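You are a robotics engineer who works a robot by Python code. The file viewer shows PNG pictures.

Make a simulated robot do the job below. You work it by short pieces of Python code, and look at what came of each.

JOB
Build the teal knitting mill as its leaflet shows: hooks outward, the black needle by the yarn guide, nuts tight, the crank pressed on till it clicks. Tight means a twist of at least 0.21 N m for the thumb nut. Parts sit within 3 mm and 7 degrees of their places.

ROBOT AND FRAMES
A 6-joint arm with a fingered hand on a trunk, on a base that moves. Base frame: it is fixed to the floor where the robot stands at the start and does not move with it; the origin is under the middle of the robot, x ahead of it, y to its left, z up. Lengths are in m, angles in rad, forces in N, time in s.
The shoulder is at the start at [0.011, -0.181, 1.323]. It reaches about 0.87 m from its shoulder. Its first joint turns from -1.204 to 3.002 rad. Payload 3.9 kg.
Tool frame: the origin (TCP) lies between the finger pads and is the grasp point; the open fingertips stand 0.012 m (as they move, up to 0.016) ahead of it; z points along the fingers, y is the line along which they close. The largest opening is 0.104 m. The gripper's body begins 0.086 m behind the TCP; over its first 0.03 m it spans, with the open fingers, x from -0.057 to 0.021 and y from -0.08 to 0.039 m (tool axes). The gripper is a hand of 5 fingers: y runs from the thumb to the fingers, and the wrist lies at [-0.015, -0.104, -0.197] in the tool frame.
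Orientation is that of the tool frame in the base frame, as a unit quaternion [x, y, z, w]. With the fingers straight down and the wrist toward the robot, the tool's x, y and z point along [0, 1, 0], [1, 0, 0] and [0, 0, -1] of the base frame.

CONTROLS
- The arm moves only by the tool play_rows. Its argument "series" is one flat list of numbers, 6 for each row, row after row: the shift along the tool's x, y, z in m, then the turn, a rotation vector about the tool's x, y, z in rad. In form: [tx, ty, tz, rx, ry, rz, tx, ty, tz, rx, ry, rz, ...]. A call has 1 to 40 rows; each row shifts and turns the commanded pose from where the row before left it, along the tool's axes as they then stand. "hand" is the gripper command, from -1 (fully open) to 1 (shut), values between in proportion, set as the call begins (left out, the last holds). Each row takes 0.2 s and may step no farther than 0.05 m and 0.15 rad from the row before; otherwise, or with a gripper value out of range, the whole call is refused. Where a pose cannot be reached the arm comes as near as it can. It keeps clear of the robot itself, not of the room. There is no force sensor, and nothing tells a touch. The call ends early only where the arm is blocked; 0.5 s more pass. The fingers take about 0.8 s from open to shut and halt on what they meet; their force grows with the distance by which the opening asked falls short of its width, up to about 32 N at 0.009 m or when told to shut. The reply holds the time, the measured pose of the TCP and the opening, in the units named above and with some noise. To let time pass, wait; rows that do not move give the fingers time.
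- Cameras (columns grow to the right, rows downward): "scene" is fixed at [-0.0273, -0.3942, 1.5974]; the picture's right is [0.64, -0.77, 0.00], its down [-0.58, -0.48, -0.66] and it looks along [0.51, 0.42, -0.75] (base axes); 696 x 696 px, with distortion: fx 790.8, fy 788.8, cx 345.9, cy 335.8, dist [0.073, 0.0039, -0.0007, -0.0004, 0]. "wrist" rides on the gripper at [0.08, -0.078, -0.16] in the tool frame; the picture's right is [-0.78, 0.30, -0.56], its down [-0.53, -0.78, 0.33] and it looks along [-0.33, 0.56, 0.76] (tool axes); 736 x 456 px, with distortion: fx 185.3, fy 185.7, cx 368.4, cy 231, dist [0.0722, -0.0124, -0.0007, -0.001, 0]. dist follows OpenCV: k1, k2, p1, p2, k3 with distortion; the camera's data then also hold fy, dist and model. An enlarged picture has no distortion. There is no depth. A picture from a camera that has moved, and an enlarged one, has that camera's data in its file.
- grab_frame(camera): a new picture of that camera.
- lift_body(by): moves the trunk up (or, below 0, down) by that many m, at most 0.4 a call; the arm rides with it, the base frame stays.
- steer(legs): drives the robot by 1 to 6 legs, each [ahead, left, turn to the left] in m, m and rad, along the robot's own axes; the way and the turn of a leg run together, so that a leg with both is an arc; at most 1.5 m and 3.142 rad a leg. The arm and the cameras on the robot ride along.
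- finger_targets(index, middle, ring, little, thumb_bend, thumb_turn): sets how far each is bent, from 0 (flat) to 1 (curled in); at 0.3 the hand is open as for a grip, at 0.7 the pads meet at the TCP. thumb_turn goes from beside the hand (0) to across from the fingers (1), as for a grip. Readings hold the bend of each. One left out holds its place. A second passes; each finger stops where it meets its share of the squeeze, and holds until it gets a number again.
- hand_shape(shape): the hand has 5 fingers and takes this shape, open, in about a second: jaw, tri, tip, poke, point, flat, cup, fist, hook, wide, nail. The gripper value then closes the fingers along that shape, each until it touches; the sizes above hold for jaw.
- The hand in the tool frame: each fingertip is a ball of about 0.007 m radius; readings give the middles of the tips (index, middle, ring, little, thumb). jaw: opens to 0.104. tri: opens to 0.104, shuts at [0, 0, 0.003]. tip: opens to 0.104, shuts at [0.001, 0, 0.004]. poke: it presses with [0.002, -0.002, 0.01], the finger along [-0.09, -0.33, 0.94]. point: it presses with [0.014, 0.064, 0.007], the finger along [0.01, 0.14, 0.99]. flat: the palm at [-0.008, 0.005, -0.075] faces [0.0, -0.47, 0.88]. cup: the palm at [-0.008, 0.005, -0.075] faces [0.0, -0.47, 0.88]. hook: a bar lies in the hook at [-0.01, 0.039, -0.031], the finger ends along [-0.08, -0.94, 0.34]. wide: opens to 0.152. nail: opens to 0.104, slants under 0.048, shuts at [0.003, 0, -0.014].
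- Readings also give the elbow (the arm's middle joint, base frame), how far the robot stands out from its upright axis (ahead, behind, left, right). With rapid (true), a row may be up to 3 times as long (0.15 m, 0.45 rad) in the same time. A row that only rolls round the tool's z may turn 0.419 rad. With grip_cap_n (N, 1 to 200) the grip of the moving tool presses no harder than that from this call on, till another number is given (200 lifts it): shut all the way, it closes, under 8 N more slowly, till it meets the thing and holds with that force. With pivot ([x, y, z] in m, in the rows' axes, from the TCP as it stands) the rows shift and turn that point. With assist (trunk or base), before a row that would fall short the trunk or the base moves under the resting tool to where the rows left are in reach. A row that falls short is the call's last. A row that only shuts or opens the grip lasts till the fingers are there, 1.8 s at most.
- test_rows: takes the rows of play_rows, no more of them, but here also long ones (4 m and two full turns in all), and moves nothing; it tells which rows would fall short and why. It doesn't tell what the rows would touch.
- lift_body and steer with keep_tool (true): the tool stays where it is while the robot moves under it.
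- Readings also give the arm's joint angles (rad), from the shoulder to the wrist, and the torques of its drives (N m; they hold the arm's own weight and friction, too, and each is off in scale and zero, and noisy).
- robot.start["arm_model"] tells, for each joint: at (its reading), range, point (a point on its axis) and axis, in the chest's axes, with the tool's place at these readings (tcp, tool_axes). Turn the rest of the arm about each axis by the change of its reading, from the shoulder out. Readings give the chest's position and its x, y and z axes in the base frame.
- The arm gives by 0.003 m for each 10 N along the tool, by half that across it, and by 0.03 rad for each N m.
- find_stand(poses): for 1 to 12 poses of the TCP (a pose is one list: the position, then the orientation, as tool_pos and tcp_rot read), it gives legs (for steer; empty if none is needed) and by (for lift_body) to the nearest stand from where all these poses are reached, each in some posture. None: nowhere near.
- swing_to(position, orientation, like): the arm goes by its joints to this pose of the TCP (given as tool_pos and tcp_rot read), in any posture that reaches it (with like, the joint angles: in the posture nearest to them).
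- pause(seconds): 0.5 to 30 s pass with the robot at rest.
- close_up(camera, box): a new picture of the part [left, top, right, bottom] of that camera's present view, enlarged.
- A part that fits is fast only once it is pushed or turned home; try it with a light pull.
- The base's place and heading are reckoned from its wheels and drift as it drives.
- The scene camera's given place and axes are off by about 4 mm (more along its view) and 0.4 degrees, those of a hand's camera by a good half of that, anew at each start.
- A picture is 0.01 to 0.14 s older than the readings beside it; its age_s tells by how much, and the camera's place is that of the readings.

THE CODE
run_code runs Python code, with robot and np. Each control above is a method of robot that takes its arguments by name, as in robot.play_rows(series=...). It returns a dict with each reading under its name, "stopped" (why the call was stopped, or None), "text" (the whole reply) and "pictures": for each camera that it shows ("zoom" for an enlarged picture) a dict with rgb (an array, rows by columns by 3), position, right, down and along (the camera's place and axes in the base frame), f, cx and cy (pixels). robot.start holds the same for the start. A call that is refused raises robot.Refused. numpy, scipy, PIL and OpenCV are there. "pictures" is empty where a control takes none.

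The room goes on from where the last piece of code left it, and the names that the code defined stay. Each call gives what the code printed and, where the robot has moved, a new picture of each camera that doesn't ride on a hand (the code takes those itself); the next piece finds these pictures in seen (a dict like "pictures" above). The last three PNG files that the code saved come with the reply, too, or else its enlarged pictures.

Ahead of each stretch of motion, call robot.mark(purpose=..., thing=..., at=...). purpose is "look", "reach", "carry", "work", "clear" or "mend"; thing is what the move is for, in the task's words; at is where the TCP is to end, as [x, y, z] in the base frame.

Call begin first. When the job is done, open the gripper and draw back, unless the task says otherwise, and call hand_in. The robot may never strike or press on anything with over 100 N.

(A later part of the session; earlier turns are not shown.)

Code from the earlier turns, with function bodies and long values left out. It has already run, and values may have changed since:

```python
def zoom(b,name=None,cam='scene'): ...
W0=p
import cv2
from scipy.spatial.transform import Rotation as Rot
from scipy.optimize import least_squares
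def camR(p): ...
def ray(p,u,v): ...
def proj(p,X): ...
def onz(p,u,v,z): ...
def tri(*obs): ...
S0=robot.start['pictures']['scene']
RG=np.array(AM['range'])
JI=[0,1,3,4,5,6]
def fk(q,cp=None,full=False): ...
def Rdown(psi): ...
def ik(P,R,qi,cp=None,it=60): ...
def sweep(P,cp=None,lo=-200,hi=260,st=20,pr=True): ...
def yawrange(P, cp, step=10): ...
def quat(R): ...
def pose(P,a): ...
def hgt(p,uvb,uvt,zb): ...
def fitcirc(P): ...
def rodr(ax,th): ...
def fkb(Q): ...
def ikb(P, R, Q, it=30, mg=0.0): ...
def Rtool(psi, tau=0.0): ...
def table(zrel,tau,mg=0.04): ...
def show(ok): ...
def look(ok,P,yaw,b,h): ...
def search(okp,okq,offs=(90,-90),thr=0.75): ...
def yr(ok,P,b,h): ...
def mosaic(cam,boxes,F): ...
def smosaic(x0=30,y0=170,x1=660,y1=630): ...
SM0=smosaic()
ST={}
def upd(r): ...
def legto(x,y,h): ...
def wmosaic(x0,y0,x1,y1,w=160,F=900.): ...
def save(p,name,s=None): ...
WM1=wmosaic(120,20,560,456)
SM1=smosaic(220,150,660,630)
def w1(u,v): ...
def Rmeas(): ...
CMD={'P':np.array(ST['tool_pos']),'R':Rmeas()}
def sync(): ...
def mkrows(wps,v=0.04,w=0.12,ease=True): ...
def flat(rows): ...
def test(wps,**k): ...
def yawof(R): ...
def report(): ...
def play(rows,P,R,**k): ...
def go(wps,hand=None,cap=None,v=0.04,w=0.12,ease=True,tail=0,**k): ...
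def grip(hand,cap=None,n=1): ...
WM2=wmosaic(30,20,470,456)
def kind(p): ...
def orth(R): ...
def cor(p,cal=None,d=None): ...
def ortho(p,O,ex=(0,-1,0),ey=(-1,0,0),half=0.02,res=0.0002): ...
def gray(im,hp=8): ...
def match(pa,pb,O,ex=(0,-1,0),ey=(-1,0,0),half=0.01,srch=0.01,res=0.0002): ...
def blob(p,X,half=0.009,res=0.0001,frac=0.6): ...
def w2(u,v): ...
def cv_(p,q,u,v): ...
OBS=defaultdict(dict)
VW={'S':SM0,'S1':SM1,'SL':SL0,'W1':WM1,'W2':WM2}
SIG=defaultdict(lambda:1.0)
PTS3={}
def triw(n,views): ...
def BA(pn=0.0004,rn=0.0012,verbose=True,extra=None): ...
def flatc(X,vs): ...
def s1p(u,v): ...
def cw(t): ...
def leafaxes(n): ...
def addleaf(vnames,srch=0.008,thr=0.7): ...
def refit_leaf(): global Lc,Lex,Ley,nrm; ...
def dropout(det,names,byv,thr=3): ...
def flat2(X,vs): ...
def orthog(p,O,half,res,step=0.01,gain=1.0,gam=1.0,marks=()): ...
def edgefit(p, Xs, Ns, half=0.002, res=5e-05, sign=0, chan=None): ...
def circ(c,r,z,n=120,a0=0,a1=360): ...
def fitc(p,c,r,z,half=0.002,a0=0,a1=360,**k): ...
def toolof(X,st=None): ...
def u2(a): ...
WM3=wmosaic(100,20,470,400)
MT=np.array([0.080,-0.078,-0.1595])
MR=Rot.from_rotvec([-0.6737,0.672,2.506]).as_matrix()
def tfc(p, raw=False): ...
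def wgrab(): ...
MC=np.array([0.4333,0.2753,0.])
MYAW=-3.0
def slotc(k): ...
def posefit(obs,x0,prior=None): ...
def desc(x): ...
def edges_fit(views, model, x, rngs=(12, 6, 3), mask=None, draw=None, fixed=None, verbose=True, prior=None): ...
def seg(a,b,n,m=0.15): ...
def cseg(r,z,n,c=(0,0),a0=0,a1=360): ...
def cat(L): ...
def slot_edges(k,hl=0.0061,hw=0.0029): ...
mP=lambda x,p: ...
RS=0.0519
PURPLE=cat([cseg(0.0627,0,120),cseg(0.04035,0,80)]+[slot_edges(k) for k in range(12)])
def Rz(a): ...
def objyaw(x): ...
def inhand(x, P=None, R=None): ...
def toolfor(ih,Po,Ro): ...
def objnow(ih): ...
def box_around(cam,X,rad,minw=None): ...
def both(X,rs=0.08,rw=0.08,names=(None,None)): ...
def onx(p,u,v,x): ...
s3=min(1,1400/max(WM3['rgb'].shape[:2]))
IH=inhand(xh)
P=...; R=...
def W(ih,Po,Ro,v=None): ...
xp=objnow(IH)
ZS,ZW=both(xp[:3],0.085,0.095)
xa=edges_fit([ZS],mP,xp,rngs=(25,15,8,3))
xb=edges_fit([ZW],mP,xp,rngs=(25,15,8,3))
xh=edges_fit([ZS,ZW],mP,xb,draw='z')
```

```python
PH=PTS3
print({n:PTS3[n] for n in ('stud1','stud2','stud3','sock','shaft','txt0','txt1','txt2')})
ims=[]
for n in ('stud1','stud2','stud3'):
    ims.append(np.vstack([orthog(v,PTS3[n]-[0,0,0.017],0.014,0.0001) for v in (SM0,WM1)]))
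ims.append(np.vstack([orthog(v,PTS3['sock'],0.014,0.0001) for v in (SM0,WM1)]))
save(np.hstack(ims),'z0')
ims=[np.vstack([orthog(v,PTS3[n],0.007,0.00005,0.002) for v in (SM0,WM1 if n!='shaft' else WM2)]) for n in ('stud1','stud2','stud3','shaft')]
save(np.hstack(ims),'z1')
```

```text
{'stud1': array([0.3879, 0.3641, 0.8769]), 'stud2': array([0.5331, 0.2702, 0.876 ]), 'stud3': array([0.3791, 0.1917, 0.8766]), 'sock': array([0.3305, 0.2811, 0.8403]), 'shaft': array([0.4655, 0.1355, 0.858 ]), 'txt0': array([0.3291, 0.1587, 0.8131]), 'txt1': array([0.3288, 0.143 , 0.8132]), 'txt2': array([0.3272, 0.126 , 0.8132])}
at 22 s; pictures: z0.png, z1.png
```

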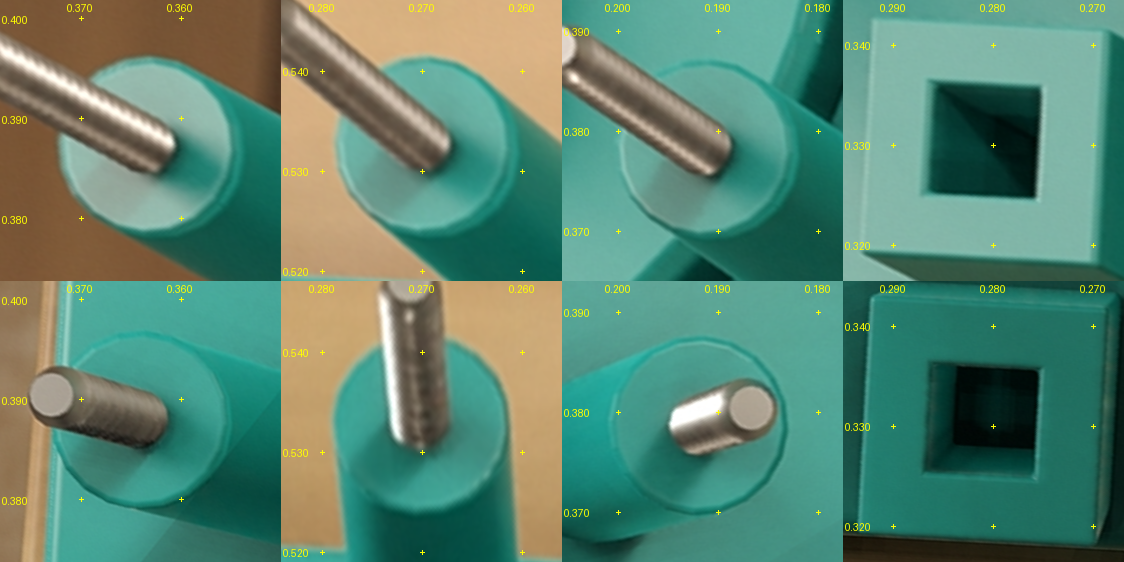

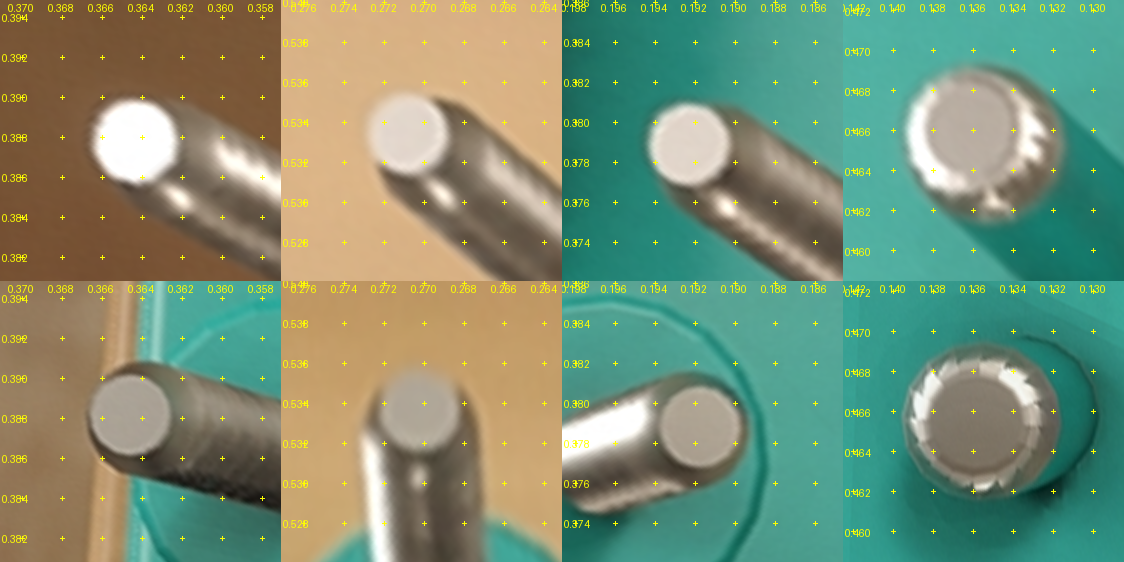

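```python
def inview(p,X,m=15):
    q=cor(p); 
    if (np.array(X)-q['position'])@q['along']<0.02: return False
    u,v=proj(q,X); H,Wd=p['rgb'].shape[:2]; return m<u<Wd-m and m<v<H-m and p['rgb'][int(v),int(u)].sum()>0
def shapeobs(p,X,model,srch=0.003):
    # locate a horizontal outline (model points, tangents) near X; returns pixel of its origin, shift, quality
    M,T=model; N=np.c_[T[:,1],-T[:,0],0*T[:,0]]; res=0.0001; half=np.abs(M).max()+srch+0.001
    im=np.sqrt(ortho(p,X,half=half,res=res).astype(np.float32)+5); im=cv2.GaussianBlur(im,(0,0),1.5)
    gu=cv2.Sobel(im,cv2.CV_32F,1,0)/8; gv=cv2.Sobel(im,cv2.CV_32F,0,1)/8; c=(im.shape[0]-1)//2; n=int(srch/res); S=np.zeros((2*n+1,2*n+1))
    for m,nn in zip(M,N):
        u=c-int(round(m[1]/res)); v=c-int(round(m[0]/res)); g=np.linalg.norm(-gu[v-n:v+n+1,u-n:u+n+1]*nn[1]-gv[v-n:v+n+1,u-n:u+n+1]*nn[0],axis=2); S+=np.sqrt(g)
    j,i=np.unravel_index(S.argmax(),S.shape); sh=np.array([-(j-n)*res,-(i-n)*res,0])
    o,m=edgefit(p,np.array(X)+sh+M,N,0.0004,0.00002)
    s=least_squares(lambda x:N[:,:2]@x[:2]+x[2]-o,[0,0,0],loss='cauchy',f_scale=0.00008); sh[:2]+=s.x[:2]
    return proj(cor(p),np.array(X)+sh),sh,float(np.median(np.abs(s.fun))*1e3)
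def sqmodel(h,yaw,n=8,hy=None):
    hy=hy or h; R=Rz(yaw); q=[R@[a*h,b*hy,0] for a,b in ((1,1),(-1,1),(-1,-1),(1,-1))]; return cat([seg(q[i],q[(i+1)%4],n,0.1) for i in range(4)])
SHP={'stud1':cseg(0.00205,0,36),'stud2':cseg(0.00205,0,36),'stud3':cseg(0.00205,0,36),'sock':sqmodel(0.0056,-3),'shaft':cseg(0.0027,0,36)}
def addshapes(v,names,srch=0.002):
    for n in names:
        if inview(VW[v],PTS3[n]):
            uv,sh,q=shapeobs(VW[v],PTS3[n],SHP[n],srch); print(v,n,(sh*1e3).round(2),round(q,3))
            if q<0.09: OBS[n][v]=uv; SIG[n]=0.7
def addtxt(v,srch=0.003):
    for i in range(3):
        n='txt%d'%i; O=onz(cor(SM0),*OBS[n]['S'],PTS3[n][2])
        if inview(VW[v],O,25):
            u,c=match(SM0,VW[v],O,half=0.008,srch=srch)
            if c>0.75: OBS[n][v]=u; print(v,n,round(c,2),((onz(cor(VW[v]),*u,O[2])-O)*1e3).round(2))
addshapes('S',SHP,0.001); addshapes('W1',['stud1','stud2','stud3','sock'],0.001); addshapes('W2',['shaft'],0.001)
for n in 'ABCD': OBS.pop('sq'+n)
def flatc(X,vs):
    z=np.array([X['sl%d'%k][2] for k in range(12)]); z2=np.array([X[n][2] for n in('stud1','stud2','stud3')]); z3=np.array([X['txt%d'%i][2] for i in range(3)])
    return np.r_[(z-z.mean())/0.0002,(z2-z2.mean())/0.0002,(z3-z3.mean())/0.0002,(X['ear1'][2]-X['ear2'][2])/0.001]
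WM4=wmosaic(130,130,460,456); WM4['st']=dict(ST); VW['W4']=WM4; VW['S4']=ZS
addshapes('W4',['stud1','stud2','stud3','sock']); addtxt('W4'); addleaf(['W4'],srch=0.003,thr=0.75)
xw=edges_fit([WM4],mP,xb,rngs=(6,3))
for k in (0,5,7,9,11):
    for v,x in (('W4',xw),('S4',xa)): OBS['h4_%d'%k][v]=proj(cor(VW[v]),x[:3]+Rot.from_rotvec(x[3:6]).as_matrix()@slotc(k))
    SIG['h4_%d'%k]=0.5
dropout(*BA(pn=0.0005,rn=0.0015,extra=flat2,verbose=False)); _=BA(pn=0.0005,rn=0.0015,extra=flat2)
print({n:PTS3[n] for n in ('stud1','stud2','stud3','sock','shaft','txt0')})
S3=np.array([PTS3['stud%d'%k] for k in (1,2,3)]); print(S3.mean(0),np.linalg.norm(S3-S3.mean(0),axis=1),np.degrees(np.arctan2(*(S3-S3.mean(0))[:,1::-1].T)))
P12=np.array([PTS3['sl%d'%k] for k in range(12)]); print(P12.mean(0),np.linalg.norm(P12-P12.mean(0),axis=1).mean())
xh=edges_fit([ZS,WM4],mP,xh,rngs=(5,3))
```

```text
S stud1 [-0.06  0.26  0.  ] 0.019
S stud2 [0.32 0.68 0.  ] 0.025
S stud3 [-0.21  0.67  0.  ] 0.01
S sock [ 0.06 -0.03  0.  ] 0.056
S shaft [0.15 1.03 0.  ] 0.064
W1 stud1 [0.31 0.49 0.  ] 0.01
W1 stud2 [0.56 0.07 0.  ] 0.038
W1 stud3 [-0.27  0.12  0.  ] 0.01
W1 sock [0.15 0.22 0.  ] 0.029
W2 shaft [-0.54  0.27  0.  ] 0.078
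W4 stud1 [-0.07  1.61  0.  ] 0.05
W4 stud2 [0.13 0.85 0.  ] 0.024
W4 stud3 [-0.83  0.45  0.  ] 0.025
W4 sock [-0.19  0.75  0.  ] 0.02
W4 txt0 0.98 [-0.21  0.39  0.  ]
W4 txt1 0.96 [-0.23  0.34  0.  ]
W4 txt2 0.97 [-0.21  0.3   0.  ]
{}
pos [0.4318 0.2776 0.8786] yaw -3.98 axis tilt (deg toward x,y) [-2.46  0.72] [] ['327/416 med 0.29']
scene [ -5.6639 -15.1218   4.0868] [-0.3486 -0.0453 -0.1547] 
wrist [-0.3071 -2.0358  0.3183] [ 0.1682 -0.1774  0.108 ] sd [1.4632 0.9666 1.5685] [0.0905 0.0757 0.1053]
S 27 rms 0.15 max stud3 0.4 
SL 58 rms 0.03 max L43 0.2 
W1 65 rms 0.20 max sl5 0.9 [-0.   0.1 -0.   0.7 -1.1  0.9]
W2 31 rms 0.26 max ear1 0.9 [ 0.2 -0.2  0.6 -0.1 -0.1 -0.5]
W3 14 rms 0.19 max L43 0.4 [-0.2  0.3 -0.4 -0.1  0.5  0.3]
W4 12 rms 0.39 max h4_7 0.8 [ 0.1 -0.2 -0.2  0.9  0.5 -0.5]
S4 5 rms 0.37 max h4_7 0.6 
{'stud1': array([0.3885, 0.3669, 0.8764]), 'stud2': array([0.5342, 0.2721, 0.8764]), 'stud3': array([0.3792, 0.1932, 0.8767]), 'sock': array([0.3308, 0.2829, 0.8398]), 'shaft': array([0.466 , 0.137 , 0.8585]), 'txt0': array([0.3294, 0.1599, 0.8124])}
[0.434  0.2774 0.8765] [0.1004 0.1004 0.1004] [ 116.9507   -3.038  -123.0396]
[ 0.4895 -0.0317  0.8443] 0.05217788671459558
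pos [0.4323 0.2779 0.8778] yaw -3.76 axis tilt (deg toward x,y) [-2.54  0.42] [] ['285/416 med 0.53', '126/416 med 0.82']
at 22 s; pictures: 215_zoom.png, 216_zoom.png, 217_zoom.png
```

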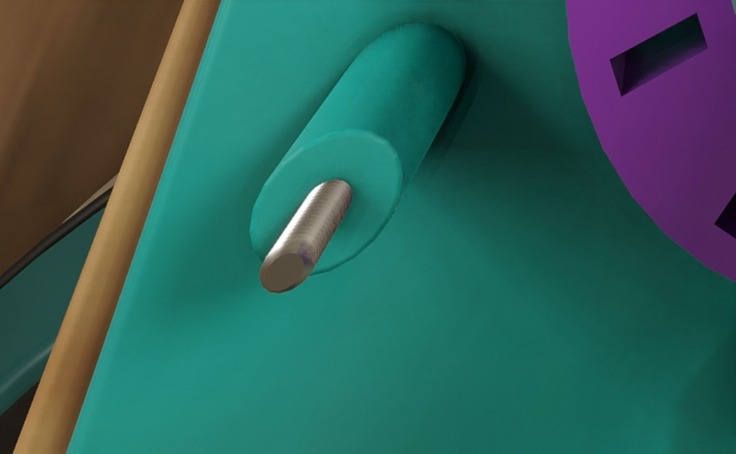

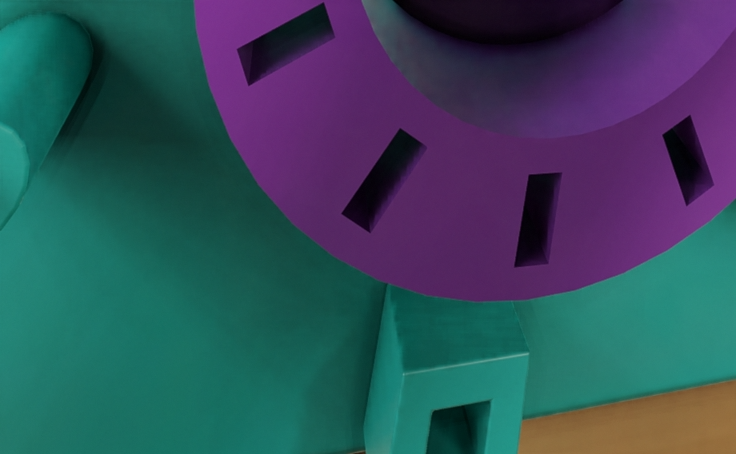

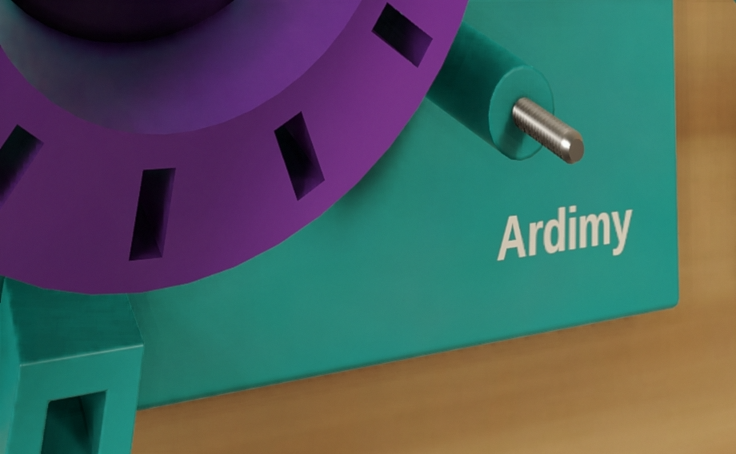

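```python
def setscale():
    global RS,PURPLE,MC,MYAW
    P12=np.array([PTS3['sl%d'%k] for k in range(12)]); RS=np.linalg.norm(P12-P12.mean(0),axis=1).mean(); s=RS/0.0517
    PURPLE=cat([cseg(0.06246*s,0,120),cseg(0.0402*s,0,80)]+[slot_edges(k,0.0061,0.0029) for k in range(12)])
    S3=np.array([PTS3['stud%d'%k] for k in (1,2,3)]); MC=S3.mean(0); MYAW=np.mean(np.degrees(np.arctan2(*(S3-MC)[:,1::-1].T)))
    print('RS',RS,'MC',MC,MYAW)
setscale()
xh=edges_fit([ZS,WM4],mP,xh,rngs=(4,2.5))
x0=edges_fit([SM0,WM2,WM3],mP,np.r_[P12.mean(0),0,0,np.radians(-9.7)],rngs=(4,2.5))
for z in (0.816,0.817,0.818,0.819): print('disc',z,fitc(SM0,MC,0.0634,z,0.003),fitc(WM1,MC,0.0634,z,0.003))
print('purple h',hgt(cor(SM1),s1p(402,661)[1:],s1p(401,603)[1:],0.80))
R=Rot.from_rotvec(xh[3:6]).as_matrix(); print('bottom centre',xh[:3]+R@[0,0,-0.0445], 'vs',MC)
save(np.hstack([orthog(v,[MC[0],MC[1],0.8245],0.035,0.0001,marks=[np.r_[MC[:2],0]+np.array([Rz(MYAW)@[a*0.0277,b*0.0277,0] for a,b in ((1,1),(-1,1),(-1,-1),(1,-1),(1,1))])]) for v in (SM0,WM1)]),'z0')
```

```text
RS 0.05217788671459558 MC [0.434  0.2774 0.8765] -3.0423040226700855
pos [0.4326 0.2782 0.8775] yaw -3.95 axis tilt (deg toward x,y) [-2.46  0.72] [] ['329/416 med 0.40', '289/416 med 0.45']
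pos [ 0.4893 -0.0319  0.8446] yaw -9.63 axis tilt (deg toward x,y) [0.05 0.16] [] ['376/416 med 0.48', '384/416 med 0.39', '240/416 med 0.72']
disc 0.816 (array([0.435 , 0.2791]), np.float64(0.06368), np.float64(0.046)) (array([0.4345, 0.2781]), np.float64(0.06464), np.float64(0.139))
disc 0.817 (array([0.4344, 0.2783]), np.float64(0.0636), np.float64(0.046)) (array([0.4343, 0.278 ]), np.float64(0.06441), np.float64(0.146))
disc 0.818 (array([0.4338, 0.2774]), np.float64(0.06352), np.float64(0.049)) (array([0.434, 0.278]), np.float64(0.06418), np.float64(0.149))
disc 0.819 (array([0.4332, 0.2765]), np.float64(0.06344), np.float64(0.047)) (array([0.4338, 0.2779]), np.float64(0.06395), np.float64(0.141))
purple h (np.float64(0.04576942492157413), np.float64(0.002020360922619617))
bottom centre [0.4345 0.2776 0.8331] vs [0.434  0.2774 0.8765]
at 22 s; pictures: z0.png
```

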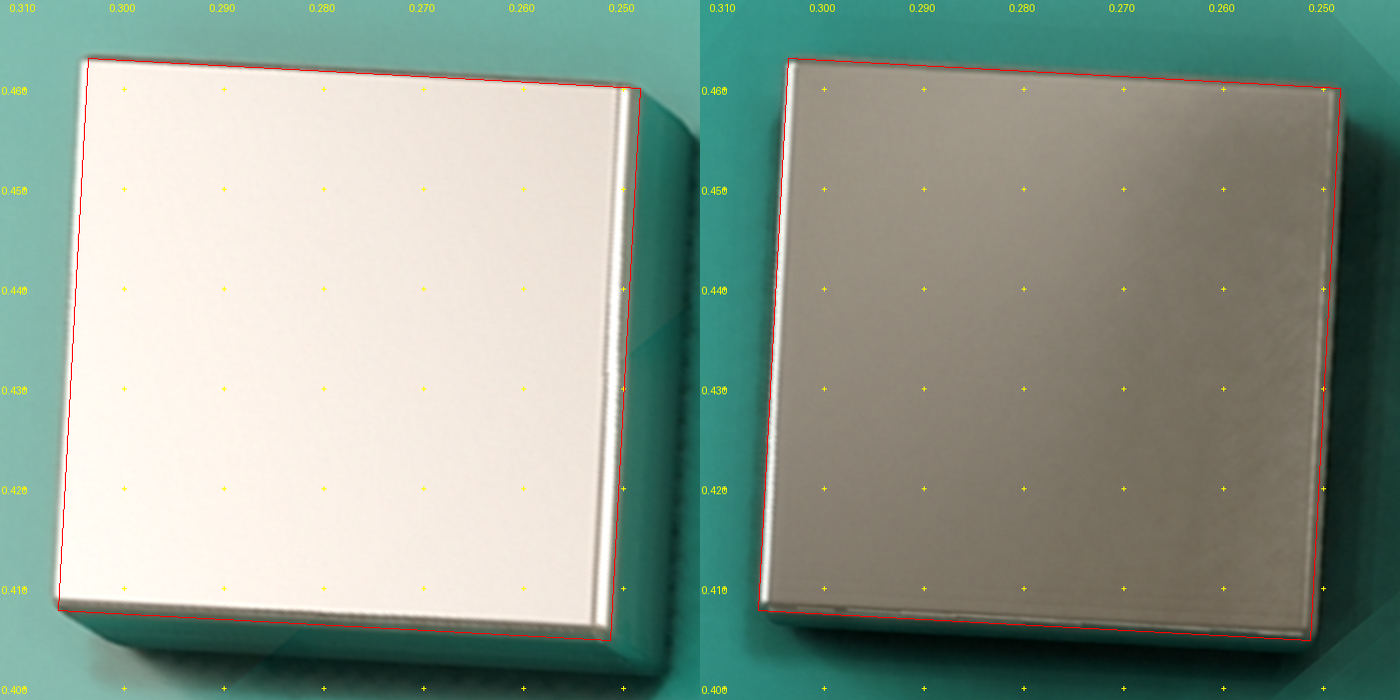

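```python
IH=inhand(xh)
go([W(IH,[MC[0],MC[1],0.874],Rz(MYAW),0.004),W(IH,[MC[0],MC[1],0.866],Rz(MYAW),0.004)],tail=1)
def regist(name,p,rng=(8,4,2.5)):
    VW[name]=p; addshapes(name,['stud1','stud2','stud3','sock']); addtxt(name)
def localize(p,verbose=True,extra=()):
    # per-view correction of a wrist picture from fixed landmarks
    p.pop('d',None); obs=list(extra)
    for n in SHP:
        if n in HID or not inview(p,PTS3[n]): continue
        uv,sh,q=shapeobs(p,PTS3[n],SHP[n],0.0025)
        if q<0.07: obs.append((PTS3[n],uv))
    for i in range(3):
        n='txt%d'%i; O=PTS3[n]
        if inview(p,O,25):
            u,c=match(SM0,p,O,half=0.008,srch=0.003)
            if c>0.8: obs.append((O,u))
    def f(d):
        q=cor(p,None,d); e=np.concatenate([proj(q,X)-uv for X,uv in obs])/0.4; e=np.sign(e)*np.sqrt(2*np.log1p(e*e/2)); return np.r_[e,d[:3]/0.0005,d[3:]/0.0015]
    if obs:
        s=least_squares(f,np.zeros(6),x_scale=0.001); p['d']=s.x
        if verbose: print('loc',len(obs),(s.x*1e3).round(1),'res',np.abs(s.fun[:-6]*0.4).max().round(2))
    return p
HID=set(['shaft'])
xp=objnow(IH); ZS,ZW=both(xp[:3],0.085,0.115); localize(ZW)
xh=edges_fit([ZS,ZW],mP,xp,rngs=(15,8,4,2.5),draw='z')
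R=Rot.from_rotvec(xh[3:6]).as_matrix(); print('bottom centre',xh[:3]+R@[0,0,-0.0446], 'vs',MC); print(ST['fingertips'])
```

```text
t 23.3 pos [0.4842, 0.2565, 0.8596] dP mm [-0.3  0.9  0.5] dR deg [ 0.24  0.28 -0.28] yaw -20.2 w 0.015 stop None chest z 1.3228
loc 5 [-0.4  0.4 -1.4  1.8  0.1 -0.8] res 0.65
pos [0.4341 0.2769 0.866 ] yaw -3.13 axis tilt (deg toward x,y) [-0.29  0.25] [] ['356/416 med 0.37', '306/416 med 0.50']
bottom centre [0.4344 0.2767 0.8214] vs [0.434  0.2774 0.8765]
[[0.0097, 0.0119, 0.004], [-0.0094, 0.0139, 0.0034], [-0.0242, -0.0053, -0.0667], [-0.0377, -0.0064, -0.0694], [0.0004, -0.0173, 0.0025]]
at 23 s; pictures: scene, z0.png, z1.png
```

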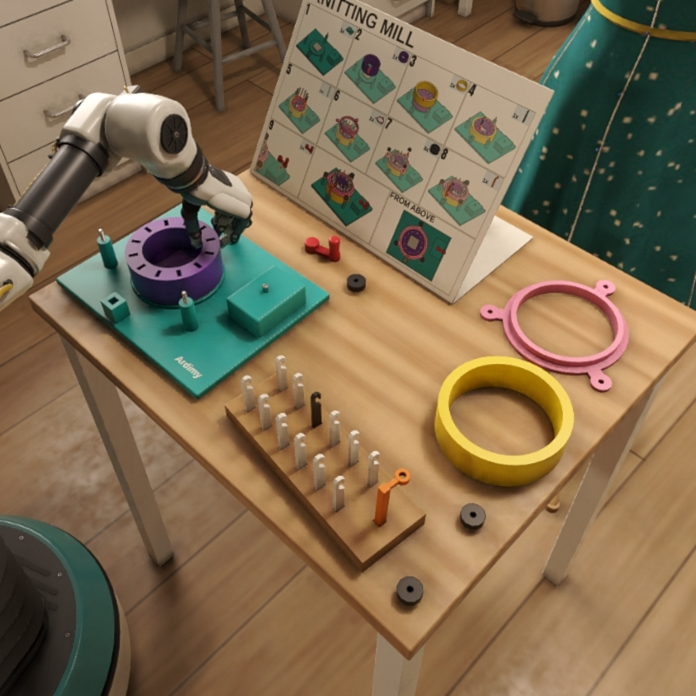

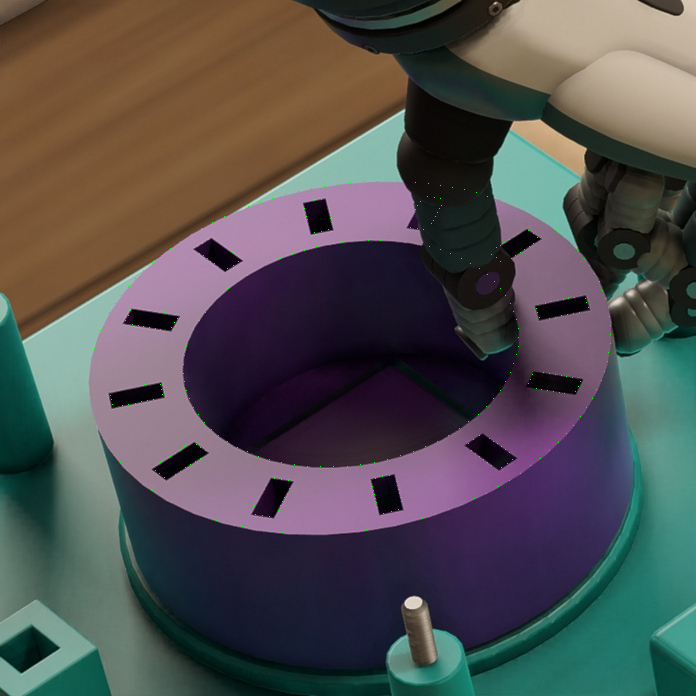

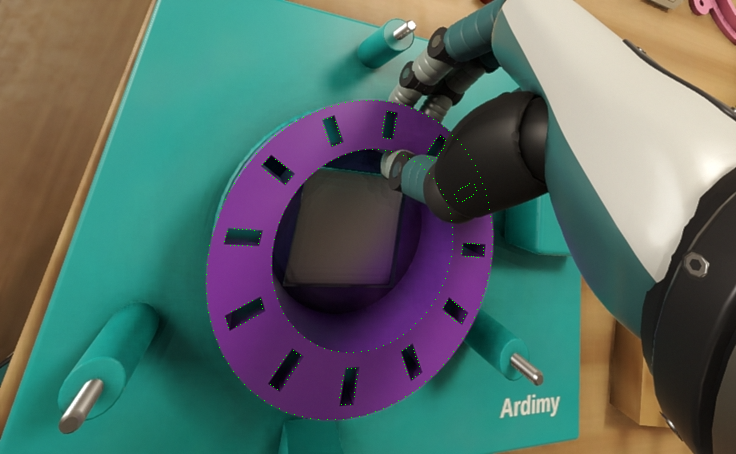

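```python
go([(CMD['P']+[-0.0002,0.0004,-0.0045],None,0.003)])
robot.mark(purpose='clear',thing='purple needle cylinder',at=[0.48,0.25,0.91])
grip(0.2,n=1)
print(ST['fingertips'])
xp=np.r_[MC[:2],0.8624,0,0,np.radians(MYAW)]; ZS,ZW=both(xp[:3],0.085,0.115); localize(ZW)
xh=edges_fit([ZS,ZW],mP,xp,rngs=(8,4,2.5))
YT=0.843
cy=fitc(SM1,onz(*s1p(735,668),YT),0.078,YT,0.004); ci=fitc(SM1,cy[0],0.066,YT,0.004); print(cy,ci)
for z in (0.841,0.843,0.845): print(z,fitc(SM1,cy[0],0.078,z,0.003),fitc(WM2,cy[0],0.078,z,0.003,a0=80,a1=130))
def Rtilt(psi,ax=0.,ay=0.):
    # ax>0: the fingers' side (+y) goes down ; ay>0: little-finger side (-x) goes up
    return Rdown(np.radians(psi))@Rot.from_rotvec([np.radians(ax),0,0]).as_matrix()@Rot.from_rotvec([0,-np.radians(ay),0]).as_matrix()
print(Rtilt(0,10))
def reach(P,R,q=None,dz=0):
    cR=orth(np.array(ST['chest axes']).T); cp=np.array(ST['chest position'])+[0,0,dz]; a=np.radians(((yawof(cR.T@R)+180)%360)-180)
    s=np.array([0.1,0.3,1.6,np.clip(a/1.4,-1,1),-1.3,-a*0.9]) if q is None else q
    Q,e=ikb((cR.T@(np.array(P)+[0,0.001,0.003]-cp))[None],(cR.T@R)[None],s[None],it=40)
    return e[0]<1e-3,Q[0],np.minimum(Q[0]-RG[JI,0],RG[JI,1]-Q[0]).min()
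for psi in (-70,-55,-40,-25):
    G=np.r_[cy[0],0.835]-0.072*u2(psi); ok,q,m=reach(G,Rtilt(psi,-15)); G2=np.r_[MC[:2],0.87]-0.072*u2(psi); ok2,q2,m2=reach(G2,Rtilt(psi,-15)); print(psi,G,ok,q.round(2),round(m,2),'|',ok2,q2.round(2),round(m2,2))
```

```text
t 23.8 pos [0.4847, 0.2567, 0.8571] dP mm [0.4 0.7 2.5] dR deg [ 0.12  0.06 -0.29] yaw -20.2 w 0.015 stop None chest z 1.3228
t 25.9 pos [0.4846, 0.2563, 0.8537] dP mm [ 0.3  0.3 -0.9] dR deg [-0.28  0.2  -0.31] yaw -20.4 w 0.0423 stop None chest z 1.3228
[[0.0092, 0.0287, 0.0035], [-0.0085, 0.0281, 0.0037], [-0.0252, -0.0069, -0.0549], [-0.0363, -0.0077, -0.0618], [-0.0004, -0.0293, 0.0028]]
loc 5 [-1.5  0.6 -0.2  1.4  1.8 -1.7] res 1.22
pos [0.4345 0.2771 0.8641] yaw -3.08 axis tilt (deg toward x,y) [ 0.02 -0.02] [] ['368/416 med 0.28', '334/416 med 0.48']
(array([ 0.5109, -0.2078]), np.float64(0.07839), np.float64(0.051)) (array([ 0.5109, -0.2078]), np.float64(0.06627), np.float64(0.049))
0.841 (array([ 0.5123, -0.2072]), np.float64(0.0786), np.float64(0.051)) (array([ 0.5112, -0.2141]), np.float64(0.08079), np.float64(0.059))
0.843 (array([ 0.5109, -0.2078]), np.float64(0.07839), np.float64(0.05)) (array([ 0.5103, -0.2101]), np.float64(0.07862), np.float64(0.087))
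0.845 (array([ 0.5095, -0.2083]), np.float64(0.07818), np.float64(0.05)) (array([ 0.5101, -0.2086]), np.float64(0.07904), np.float64(0.083))
[[ 0.      0.9848 -0.1736]
 [ 1.      0.      0.    ]
 [ 0.     -0.1736 -0.9848]]
-70 [ 0.4863 -0.1401  0.835 ] True [ 0.38  0.59  0.72 -0.41 -0.93  1.53] 0.69 | True [ 0.29 -0.37  1.2  -1.26 -1.56  1.65] 0.04
-55 [ 0.4696 -0.1488  0.835 ] True [ 0.14  0.69  0.96 -0.23 -0.78  1.38] 0.93 | True [ 0.1  -0.39  1.44 -1.28 -1.32  1.4 ] 0.01
-40 [ 0.4558 -0.1615  0.835 ] True [-0.04  0.8   1.04 -0.05 -0.54  1.22] 1.0 | True [-0.05 -0.38  1.65 -1.17 -1.09  1.13] 0.02
-25 [ 0.4457 -0.1773  0.835 ] True [-0.12  0.88  1.02  0.34 -0.29  0.8 ] 0.98 | True [-0.17 -0.32  1.82 -0.92 -0.93  0.8 ] 0.08
at 26 s; pictures: scene, 224_zoom.png, 225_zoom.png
```

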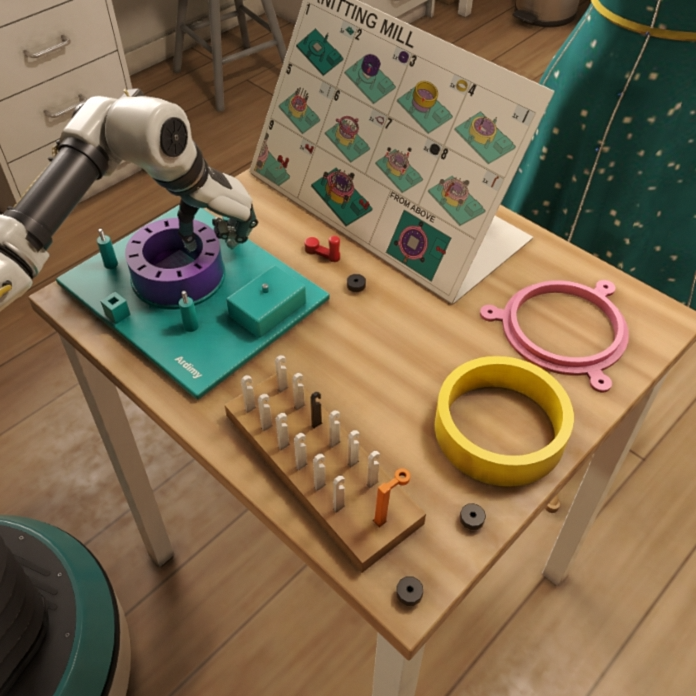

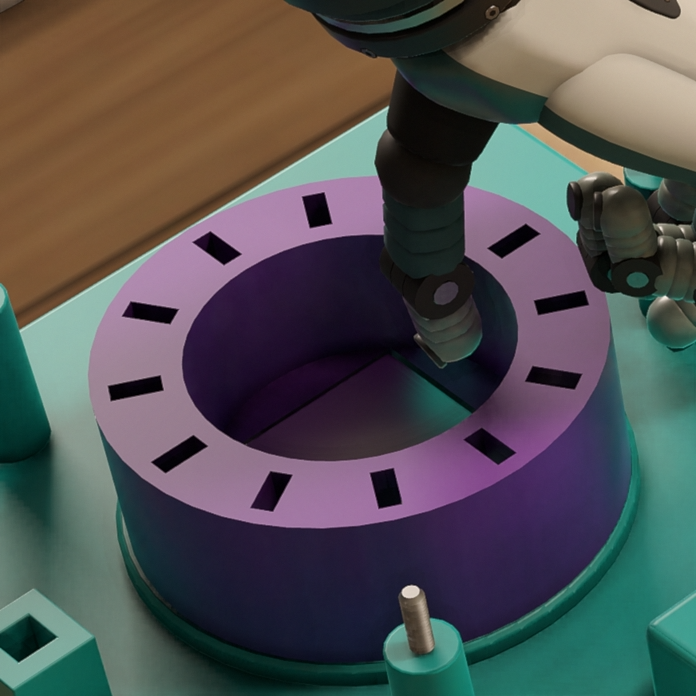

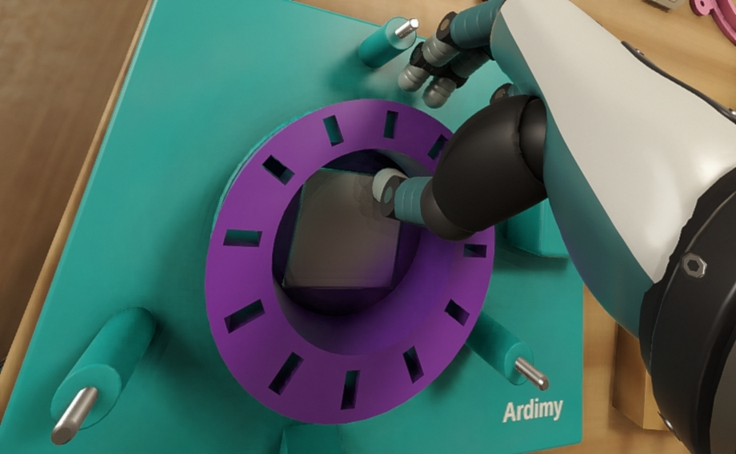

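```python
XPUR=xh.copy()
YC=np.array([0.5106,-0.208,0.8435]); PSI=-55.
Rg=Rtilt(PSI,-15); G=YC-0.0722*u2(PSI)+[0,0,-0.0065]+0.0015*u2(PSI)
P=CMD['P']
wps=[(P+[-0.002,0,0.035],None,0.025),([0.478,0.19,0.915],Rtilt(-24,4)),(G+[0,0.03,0.06],Rtilt(PSI+3,-13)),(G+[0,0,0.03],Rg,0.025),(G,Rg,0.015)]
print(test(wps))
robot.mark(purpose='reach',thing='yellow ring',at=G.tolist())
go(wps,hand=0.25,tail=1)
p=wgrab()
ZS,ZW=both(G,0.06,0.06,('z0','z1'))
```

```text
(18, 'every row is in reach\nfingertips at the last pose, as now bent (base frame): [[0.492, -0.168, 0.842], [0.478, -0.178, 0.842], [0.437, -0.147, 0.89], [0.426, -0.151, 0.896], [0.453, -0.127, 0.828]]')
t 30.6 pos [0.4711, -0.15, 0.8374] dP mm [1.1 0.1 0.4] dR deg [ 0.2  -0.04 -0.12] yaw -55.2 w 0.0399 stop None chest z 1.3223
cam-tool [ 0.4719 -0.1483  0.8388] minus cmd mm [1.8 1.7 1.8] deg [ 0.08  0.1  -0.18]
at 31 s; pictures: scene, z0.png, z1.png
```

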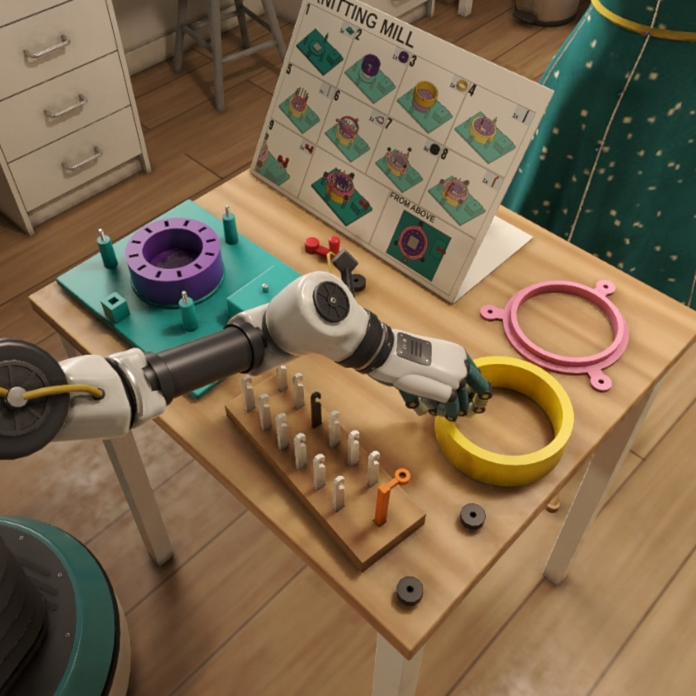

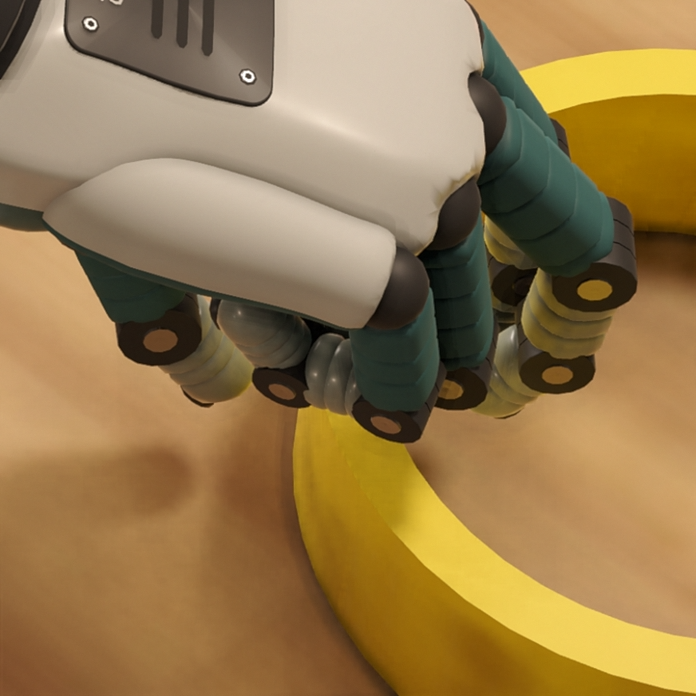

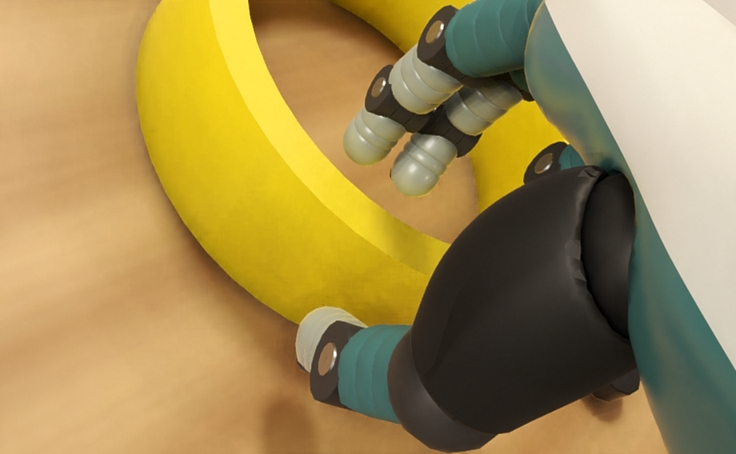

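```python
SB1=smosaic(80,190,250,350)
for n in ('stud1','stud2','stud3','sock'): print(n,(shapeobs(SB1,PTS3[n],SHP[n],0.002)[1]*1e3).round(2))
WM5=wmosaic(100,0,470,330); WM5['st']=dict(ST); VW['W5']=WM5; addleaf(['W5'],srch=0.004,thr=0.75)
mY=lambda x,p:cat([cseg(0.0784,0,150),cseg(0.0663,0,150)])
xy=edges_fit([SM1,WM5,WM2],mY,np.r_[YC,0,0,0],rngs=(12,6,3),fixed=[3,4,5])
go([(CMD['P']+[0,-0.001,-0.0025],None)],hand=1,cap=20,tail=4)
print(ST['fingertips'])
robot.mark(purpose='carry',thing='yellow ring',at=[0.365,0.26,0.875])
IH=inhand(np.r_[xy[:3],0,0,0])
go([(CMD['P']+[0,0,0.025],None,0.009)],tail=1)
print(ST['fingertips'])
xp=objnow(IH); ZS,ZW=both(xp[:3],0.1,0.14,('z0','z1'))
```

```text
stud1 [-0.04 -0.06  0.  ]
stud2 [-0.01  0.    0.  ]
stud3 [-0.08  0.05  0.  ]
sock [-0.06 -0.02  0.  ]
{}
pos [ 0.5098 -0.2081  0.8447] yaw 0.00 axis tilt (deg toward x,y) [0. 0.] [] ['205/300 med 0.72', '21/300 med 1.60', '92/300 med 0.29']
t 32.1 pos [0.4709, -0.1509, 0.8359] dP mm [0.9 0.2 1.4] dR deg [ 0.2  -0.04 -0.12] yaw -55.2 w 0.008 stop None chest z 1.3223
[[0.0092, 0.0089, 0.0053], [-0.0083, 0.0081, 0.0057], [-0.0252, -0.0069, -0.0549], [-0.0371, -0.0096, -0.0619], [0.0002, -0.018, 0.0031]]
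t 33.4 pos [0.4697, -0.1504, 0.8612] dP mm [-0.3  0.7  1.7] dR deg [-0.08  0.46 -0.2 ] yaw -55.1 w 0.0071 stop None chest z 1.3222
[[0.0076, 0.0092, 0.0046], [-0.0123, 0.009, 0.0045], [-0.025, -0.0063, -0.064], [-0.0367, -0.0059, -0.0688], [-0.0019, -0.0124, 0.0014]]
at 33 s; pictures: scene, z0.png, z1.png
```

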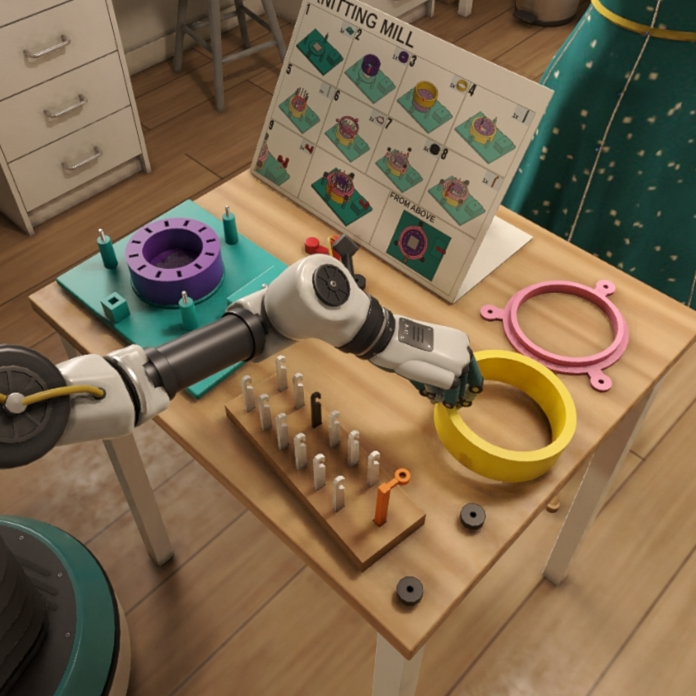

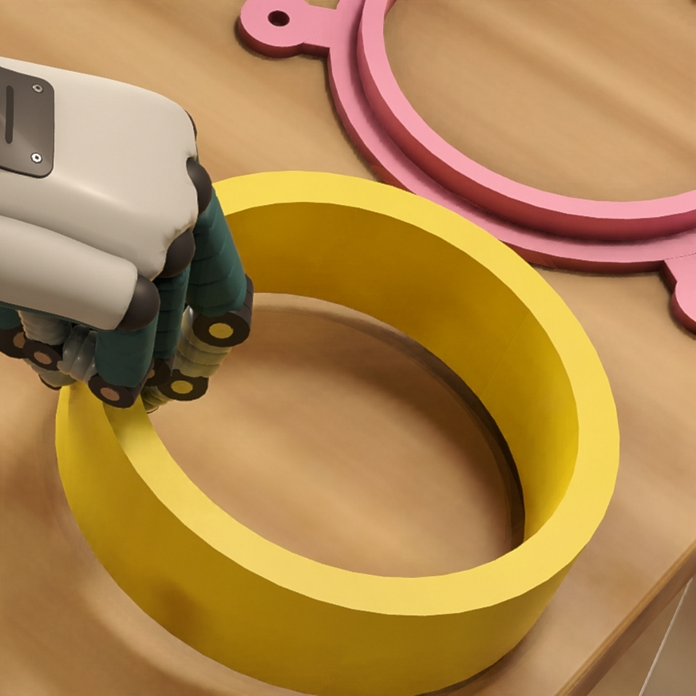

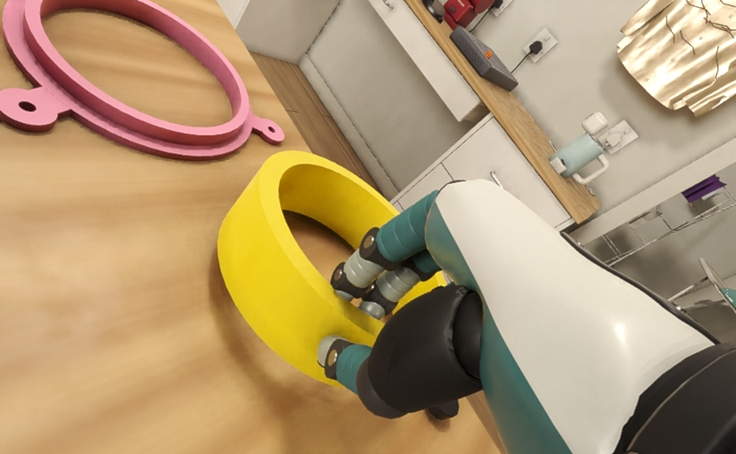

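```python
Zs=[(300,171),(400,192),(500,245),(590,345),(620,445),(590,535),(500,600),(410,614),(300,590),(200,535),(130,462)]
Zi=[(305,202),(400,222),(490,275),(555,355),(578,435),(555,510),(480,566),(410,577),(310,555),(220,505),(160,440)]
def ringres(x,p,uvs,r):
    n=Rot.from_rotvec([x[3],x[4],0]).as_matrix()[:,2]; o=[]
    for uv in uvs:
        a,d=ray(cor(p),*uv); X=a+d*((x[:3]-a)@n)/(d@n); o.append(np.linalg.norm(X-x[:3])-r)
    return o
s=least_squares(lambda x:np.r_[ringres(x,ZS,Zs,0.0784),ringres(x,ZS,Zi,0.0663),ringres(x,ZW,[(285,151),(264,200),(290,265),(330,305),(370,180)],0.0784)],np.r_[xp[:3],0,0],x_scale=[.001]*3+[.02]*2)
xr=np.r_[s.x,0]; print(desc(xr),np.abs(s.fun).max())
xr=edges_fit([ZS,ZW],mY,xr,rngs=(8,4,2.5),fixed=[5],draw='z')
R=Rot.from_rotvec(xr[3:]).as_matrix(); X=cseg(0.0784,-0.046,36)[0]@R.T+xr[:3]; print('lowest',X[X[:,2].argmin()],'highest',X[X[:,2].argmax()])
P,Rt=tfc(ZW)
for f in np.array(ST['fingertips'])[[0,1,4]]:
    q=R.T@(P+Rt@f-xr[:3]); print('tip r,z',np.linalg.norm(q[:2]),q[2])
save(WM5,'z2',0.5)
```

```text
pos [ 0.5065 -0.2121  0.8621] yaw 0.00 axis tilt (deg toward x,y) [ 5.22 -5.03] 0.0020094884172088545
pos [ 0.5088 -0.2119  0.8591] yaw 0.00 axis tilt (deg toward x,y) [ 4.57 -6.55] [] ['248/300 med 0.24', '164/300 med 0.64']
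lowest [ 0.5439 -0.2739  0.8027] highest [ 0.4664 -0.1393  0.8245]
tip r,z 0.06284658136887204 -0.010761404623894164
tip r,z 0.06213659362687465 -0.010625671151583839
tip r,z 0.08273787084751162 -0.016109821486949515
at 33 s; pictures: z0.png, z1.png, z2.png
```

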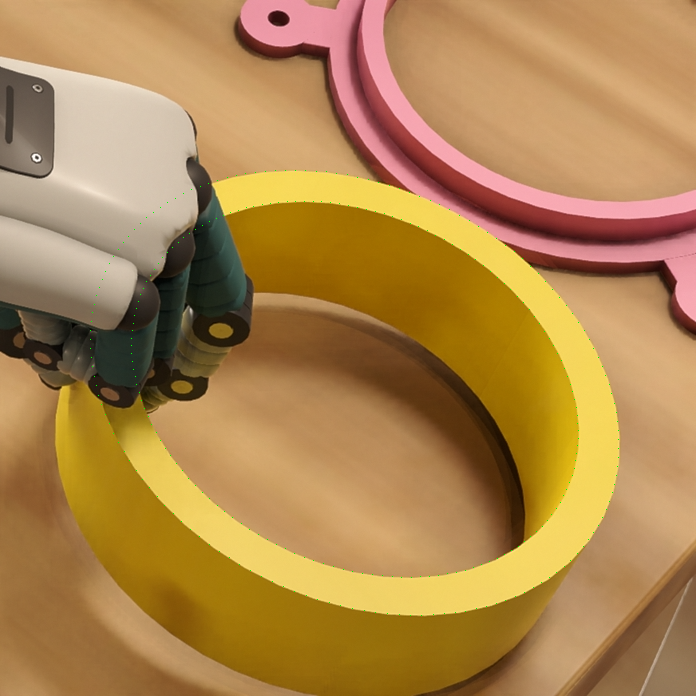

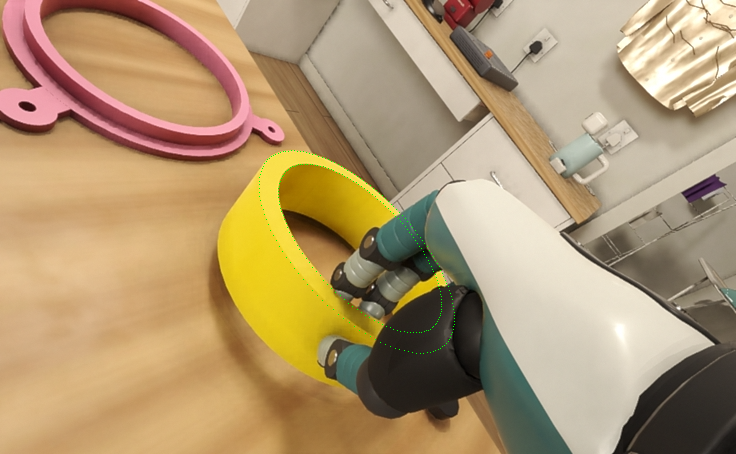

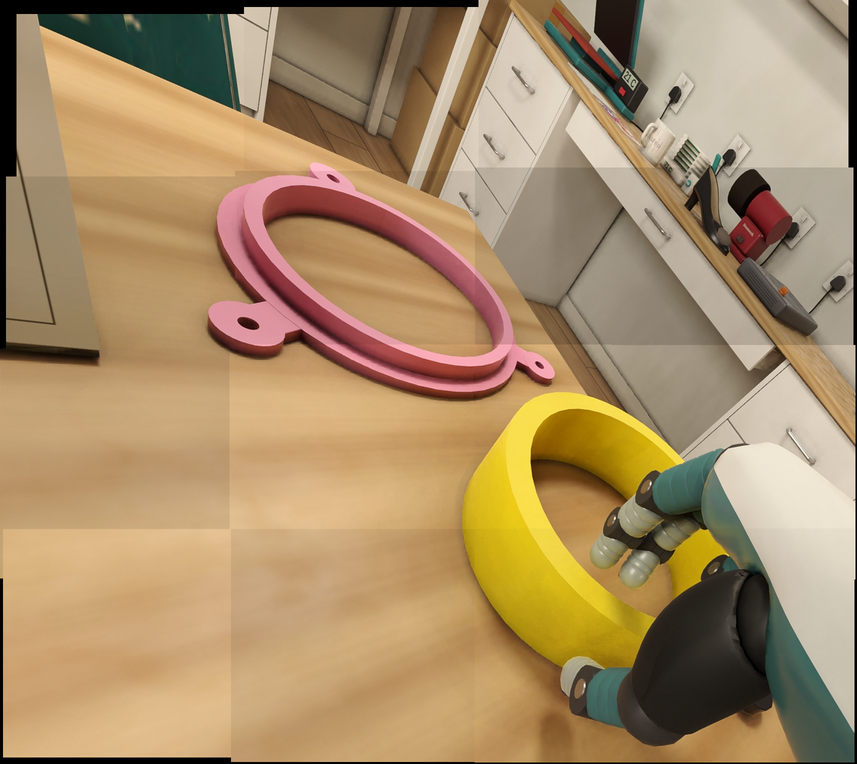

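```python
del VW['W5']
IH=inhand(xr)
def levelR(x,frac=1.0):
    R=Rot.from_rotvec(x[3:6]).as_matrix(); n=R[:,2]; ax=np.cross(n,[0,0,1.]); a=np.arcsin(np.linalg.norm(ax)); return Rot.from_rotvec(ax/np.linalg.norm(ax)*a*frac).as_matrix()@R
Ro=levelR(xr,0.9)
for dy in (55,70,85):
    P,R=toolfor(IH,[MC[0],MC[1],0.885],Rz(dy)@Ro); ok,q,m=reach(P,R); P2,R2=toolfor(IH,[MC[0],MC[1],0.945],Rz(dy)@Ro); print(dy,P,yawof(R),ok,q.round(2),round(m,2),reach(P2,R2)[::2])
go([W(IH,[0.507,-0.2,0.885],Ro,0.01)],w=0.05,tail=1)
print(ST['fingertips'],ST['joint angles'])
xp=objnow(IH); ZS,ZW=both(xp[:3],0.1,0.12)
xr=edges_fit([ZS,ZW],mY,xp,rngs=(25,15,8,4,2.5),fixed=[5],draw='z')
```

```text
55 [0.3625 0.2805 0.8763] 0.0038395385871123422 True [-0.33 -0.08  2.01 -0.39 -0.68  0.36] 0.32 (np.True_, np.float64(0.29225898559284913))
70 [0.3641 0.2619 0.8763] 15.003839538587107 True [-0.38  0.21  2.07  0.05 -0.65  0.16] 0.44 (np.True_, np.float64(0.2675142031743216))
85 [0.3705 0.2444 0.8763] 30.00383953858712 True [-0.4   0.51  2.05  0.52 -0.56 -0.07] 0.46 (np.True_, np.float64(0.3117958514531387))
t 34.6 pos [0.4673, -0.1398, 0.8776] dP mm [-1.2 -0.2  1.3] dR deg [-0.08  0.17 -0.16] yaw -55.1 w 0.0071 stop None chest z 1.3222
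[[0.007, 0.01, 0.0052], [-0.0111, 0.0088, 0.0038], [-0.0248, -0.0038, -0.0653], [-0.0372, -0.006, -0.0714], [-0.0019, -0.0124, 0.0014]] [0.01, 0.723, 0.0, 1.187, -0.346, -0.913, 1.511]
pos [ 0.5047 -0.2008  0.8836] yaw -0.00 axis tilt (deg toward x,y) [ 1.25 -1.02] [] ['262/300 med 0.22', '122/300 med 0.76']
at 35 s; pictures: scene, z0.png, z1.png
```

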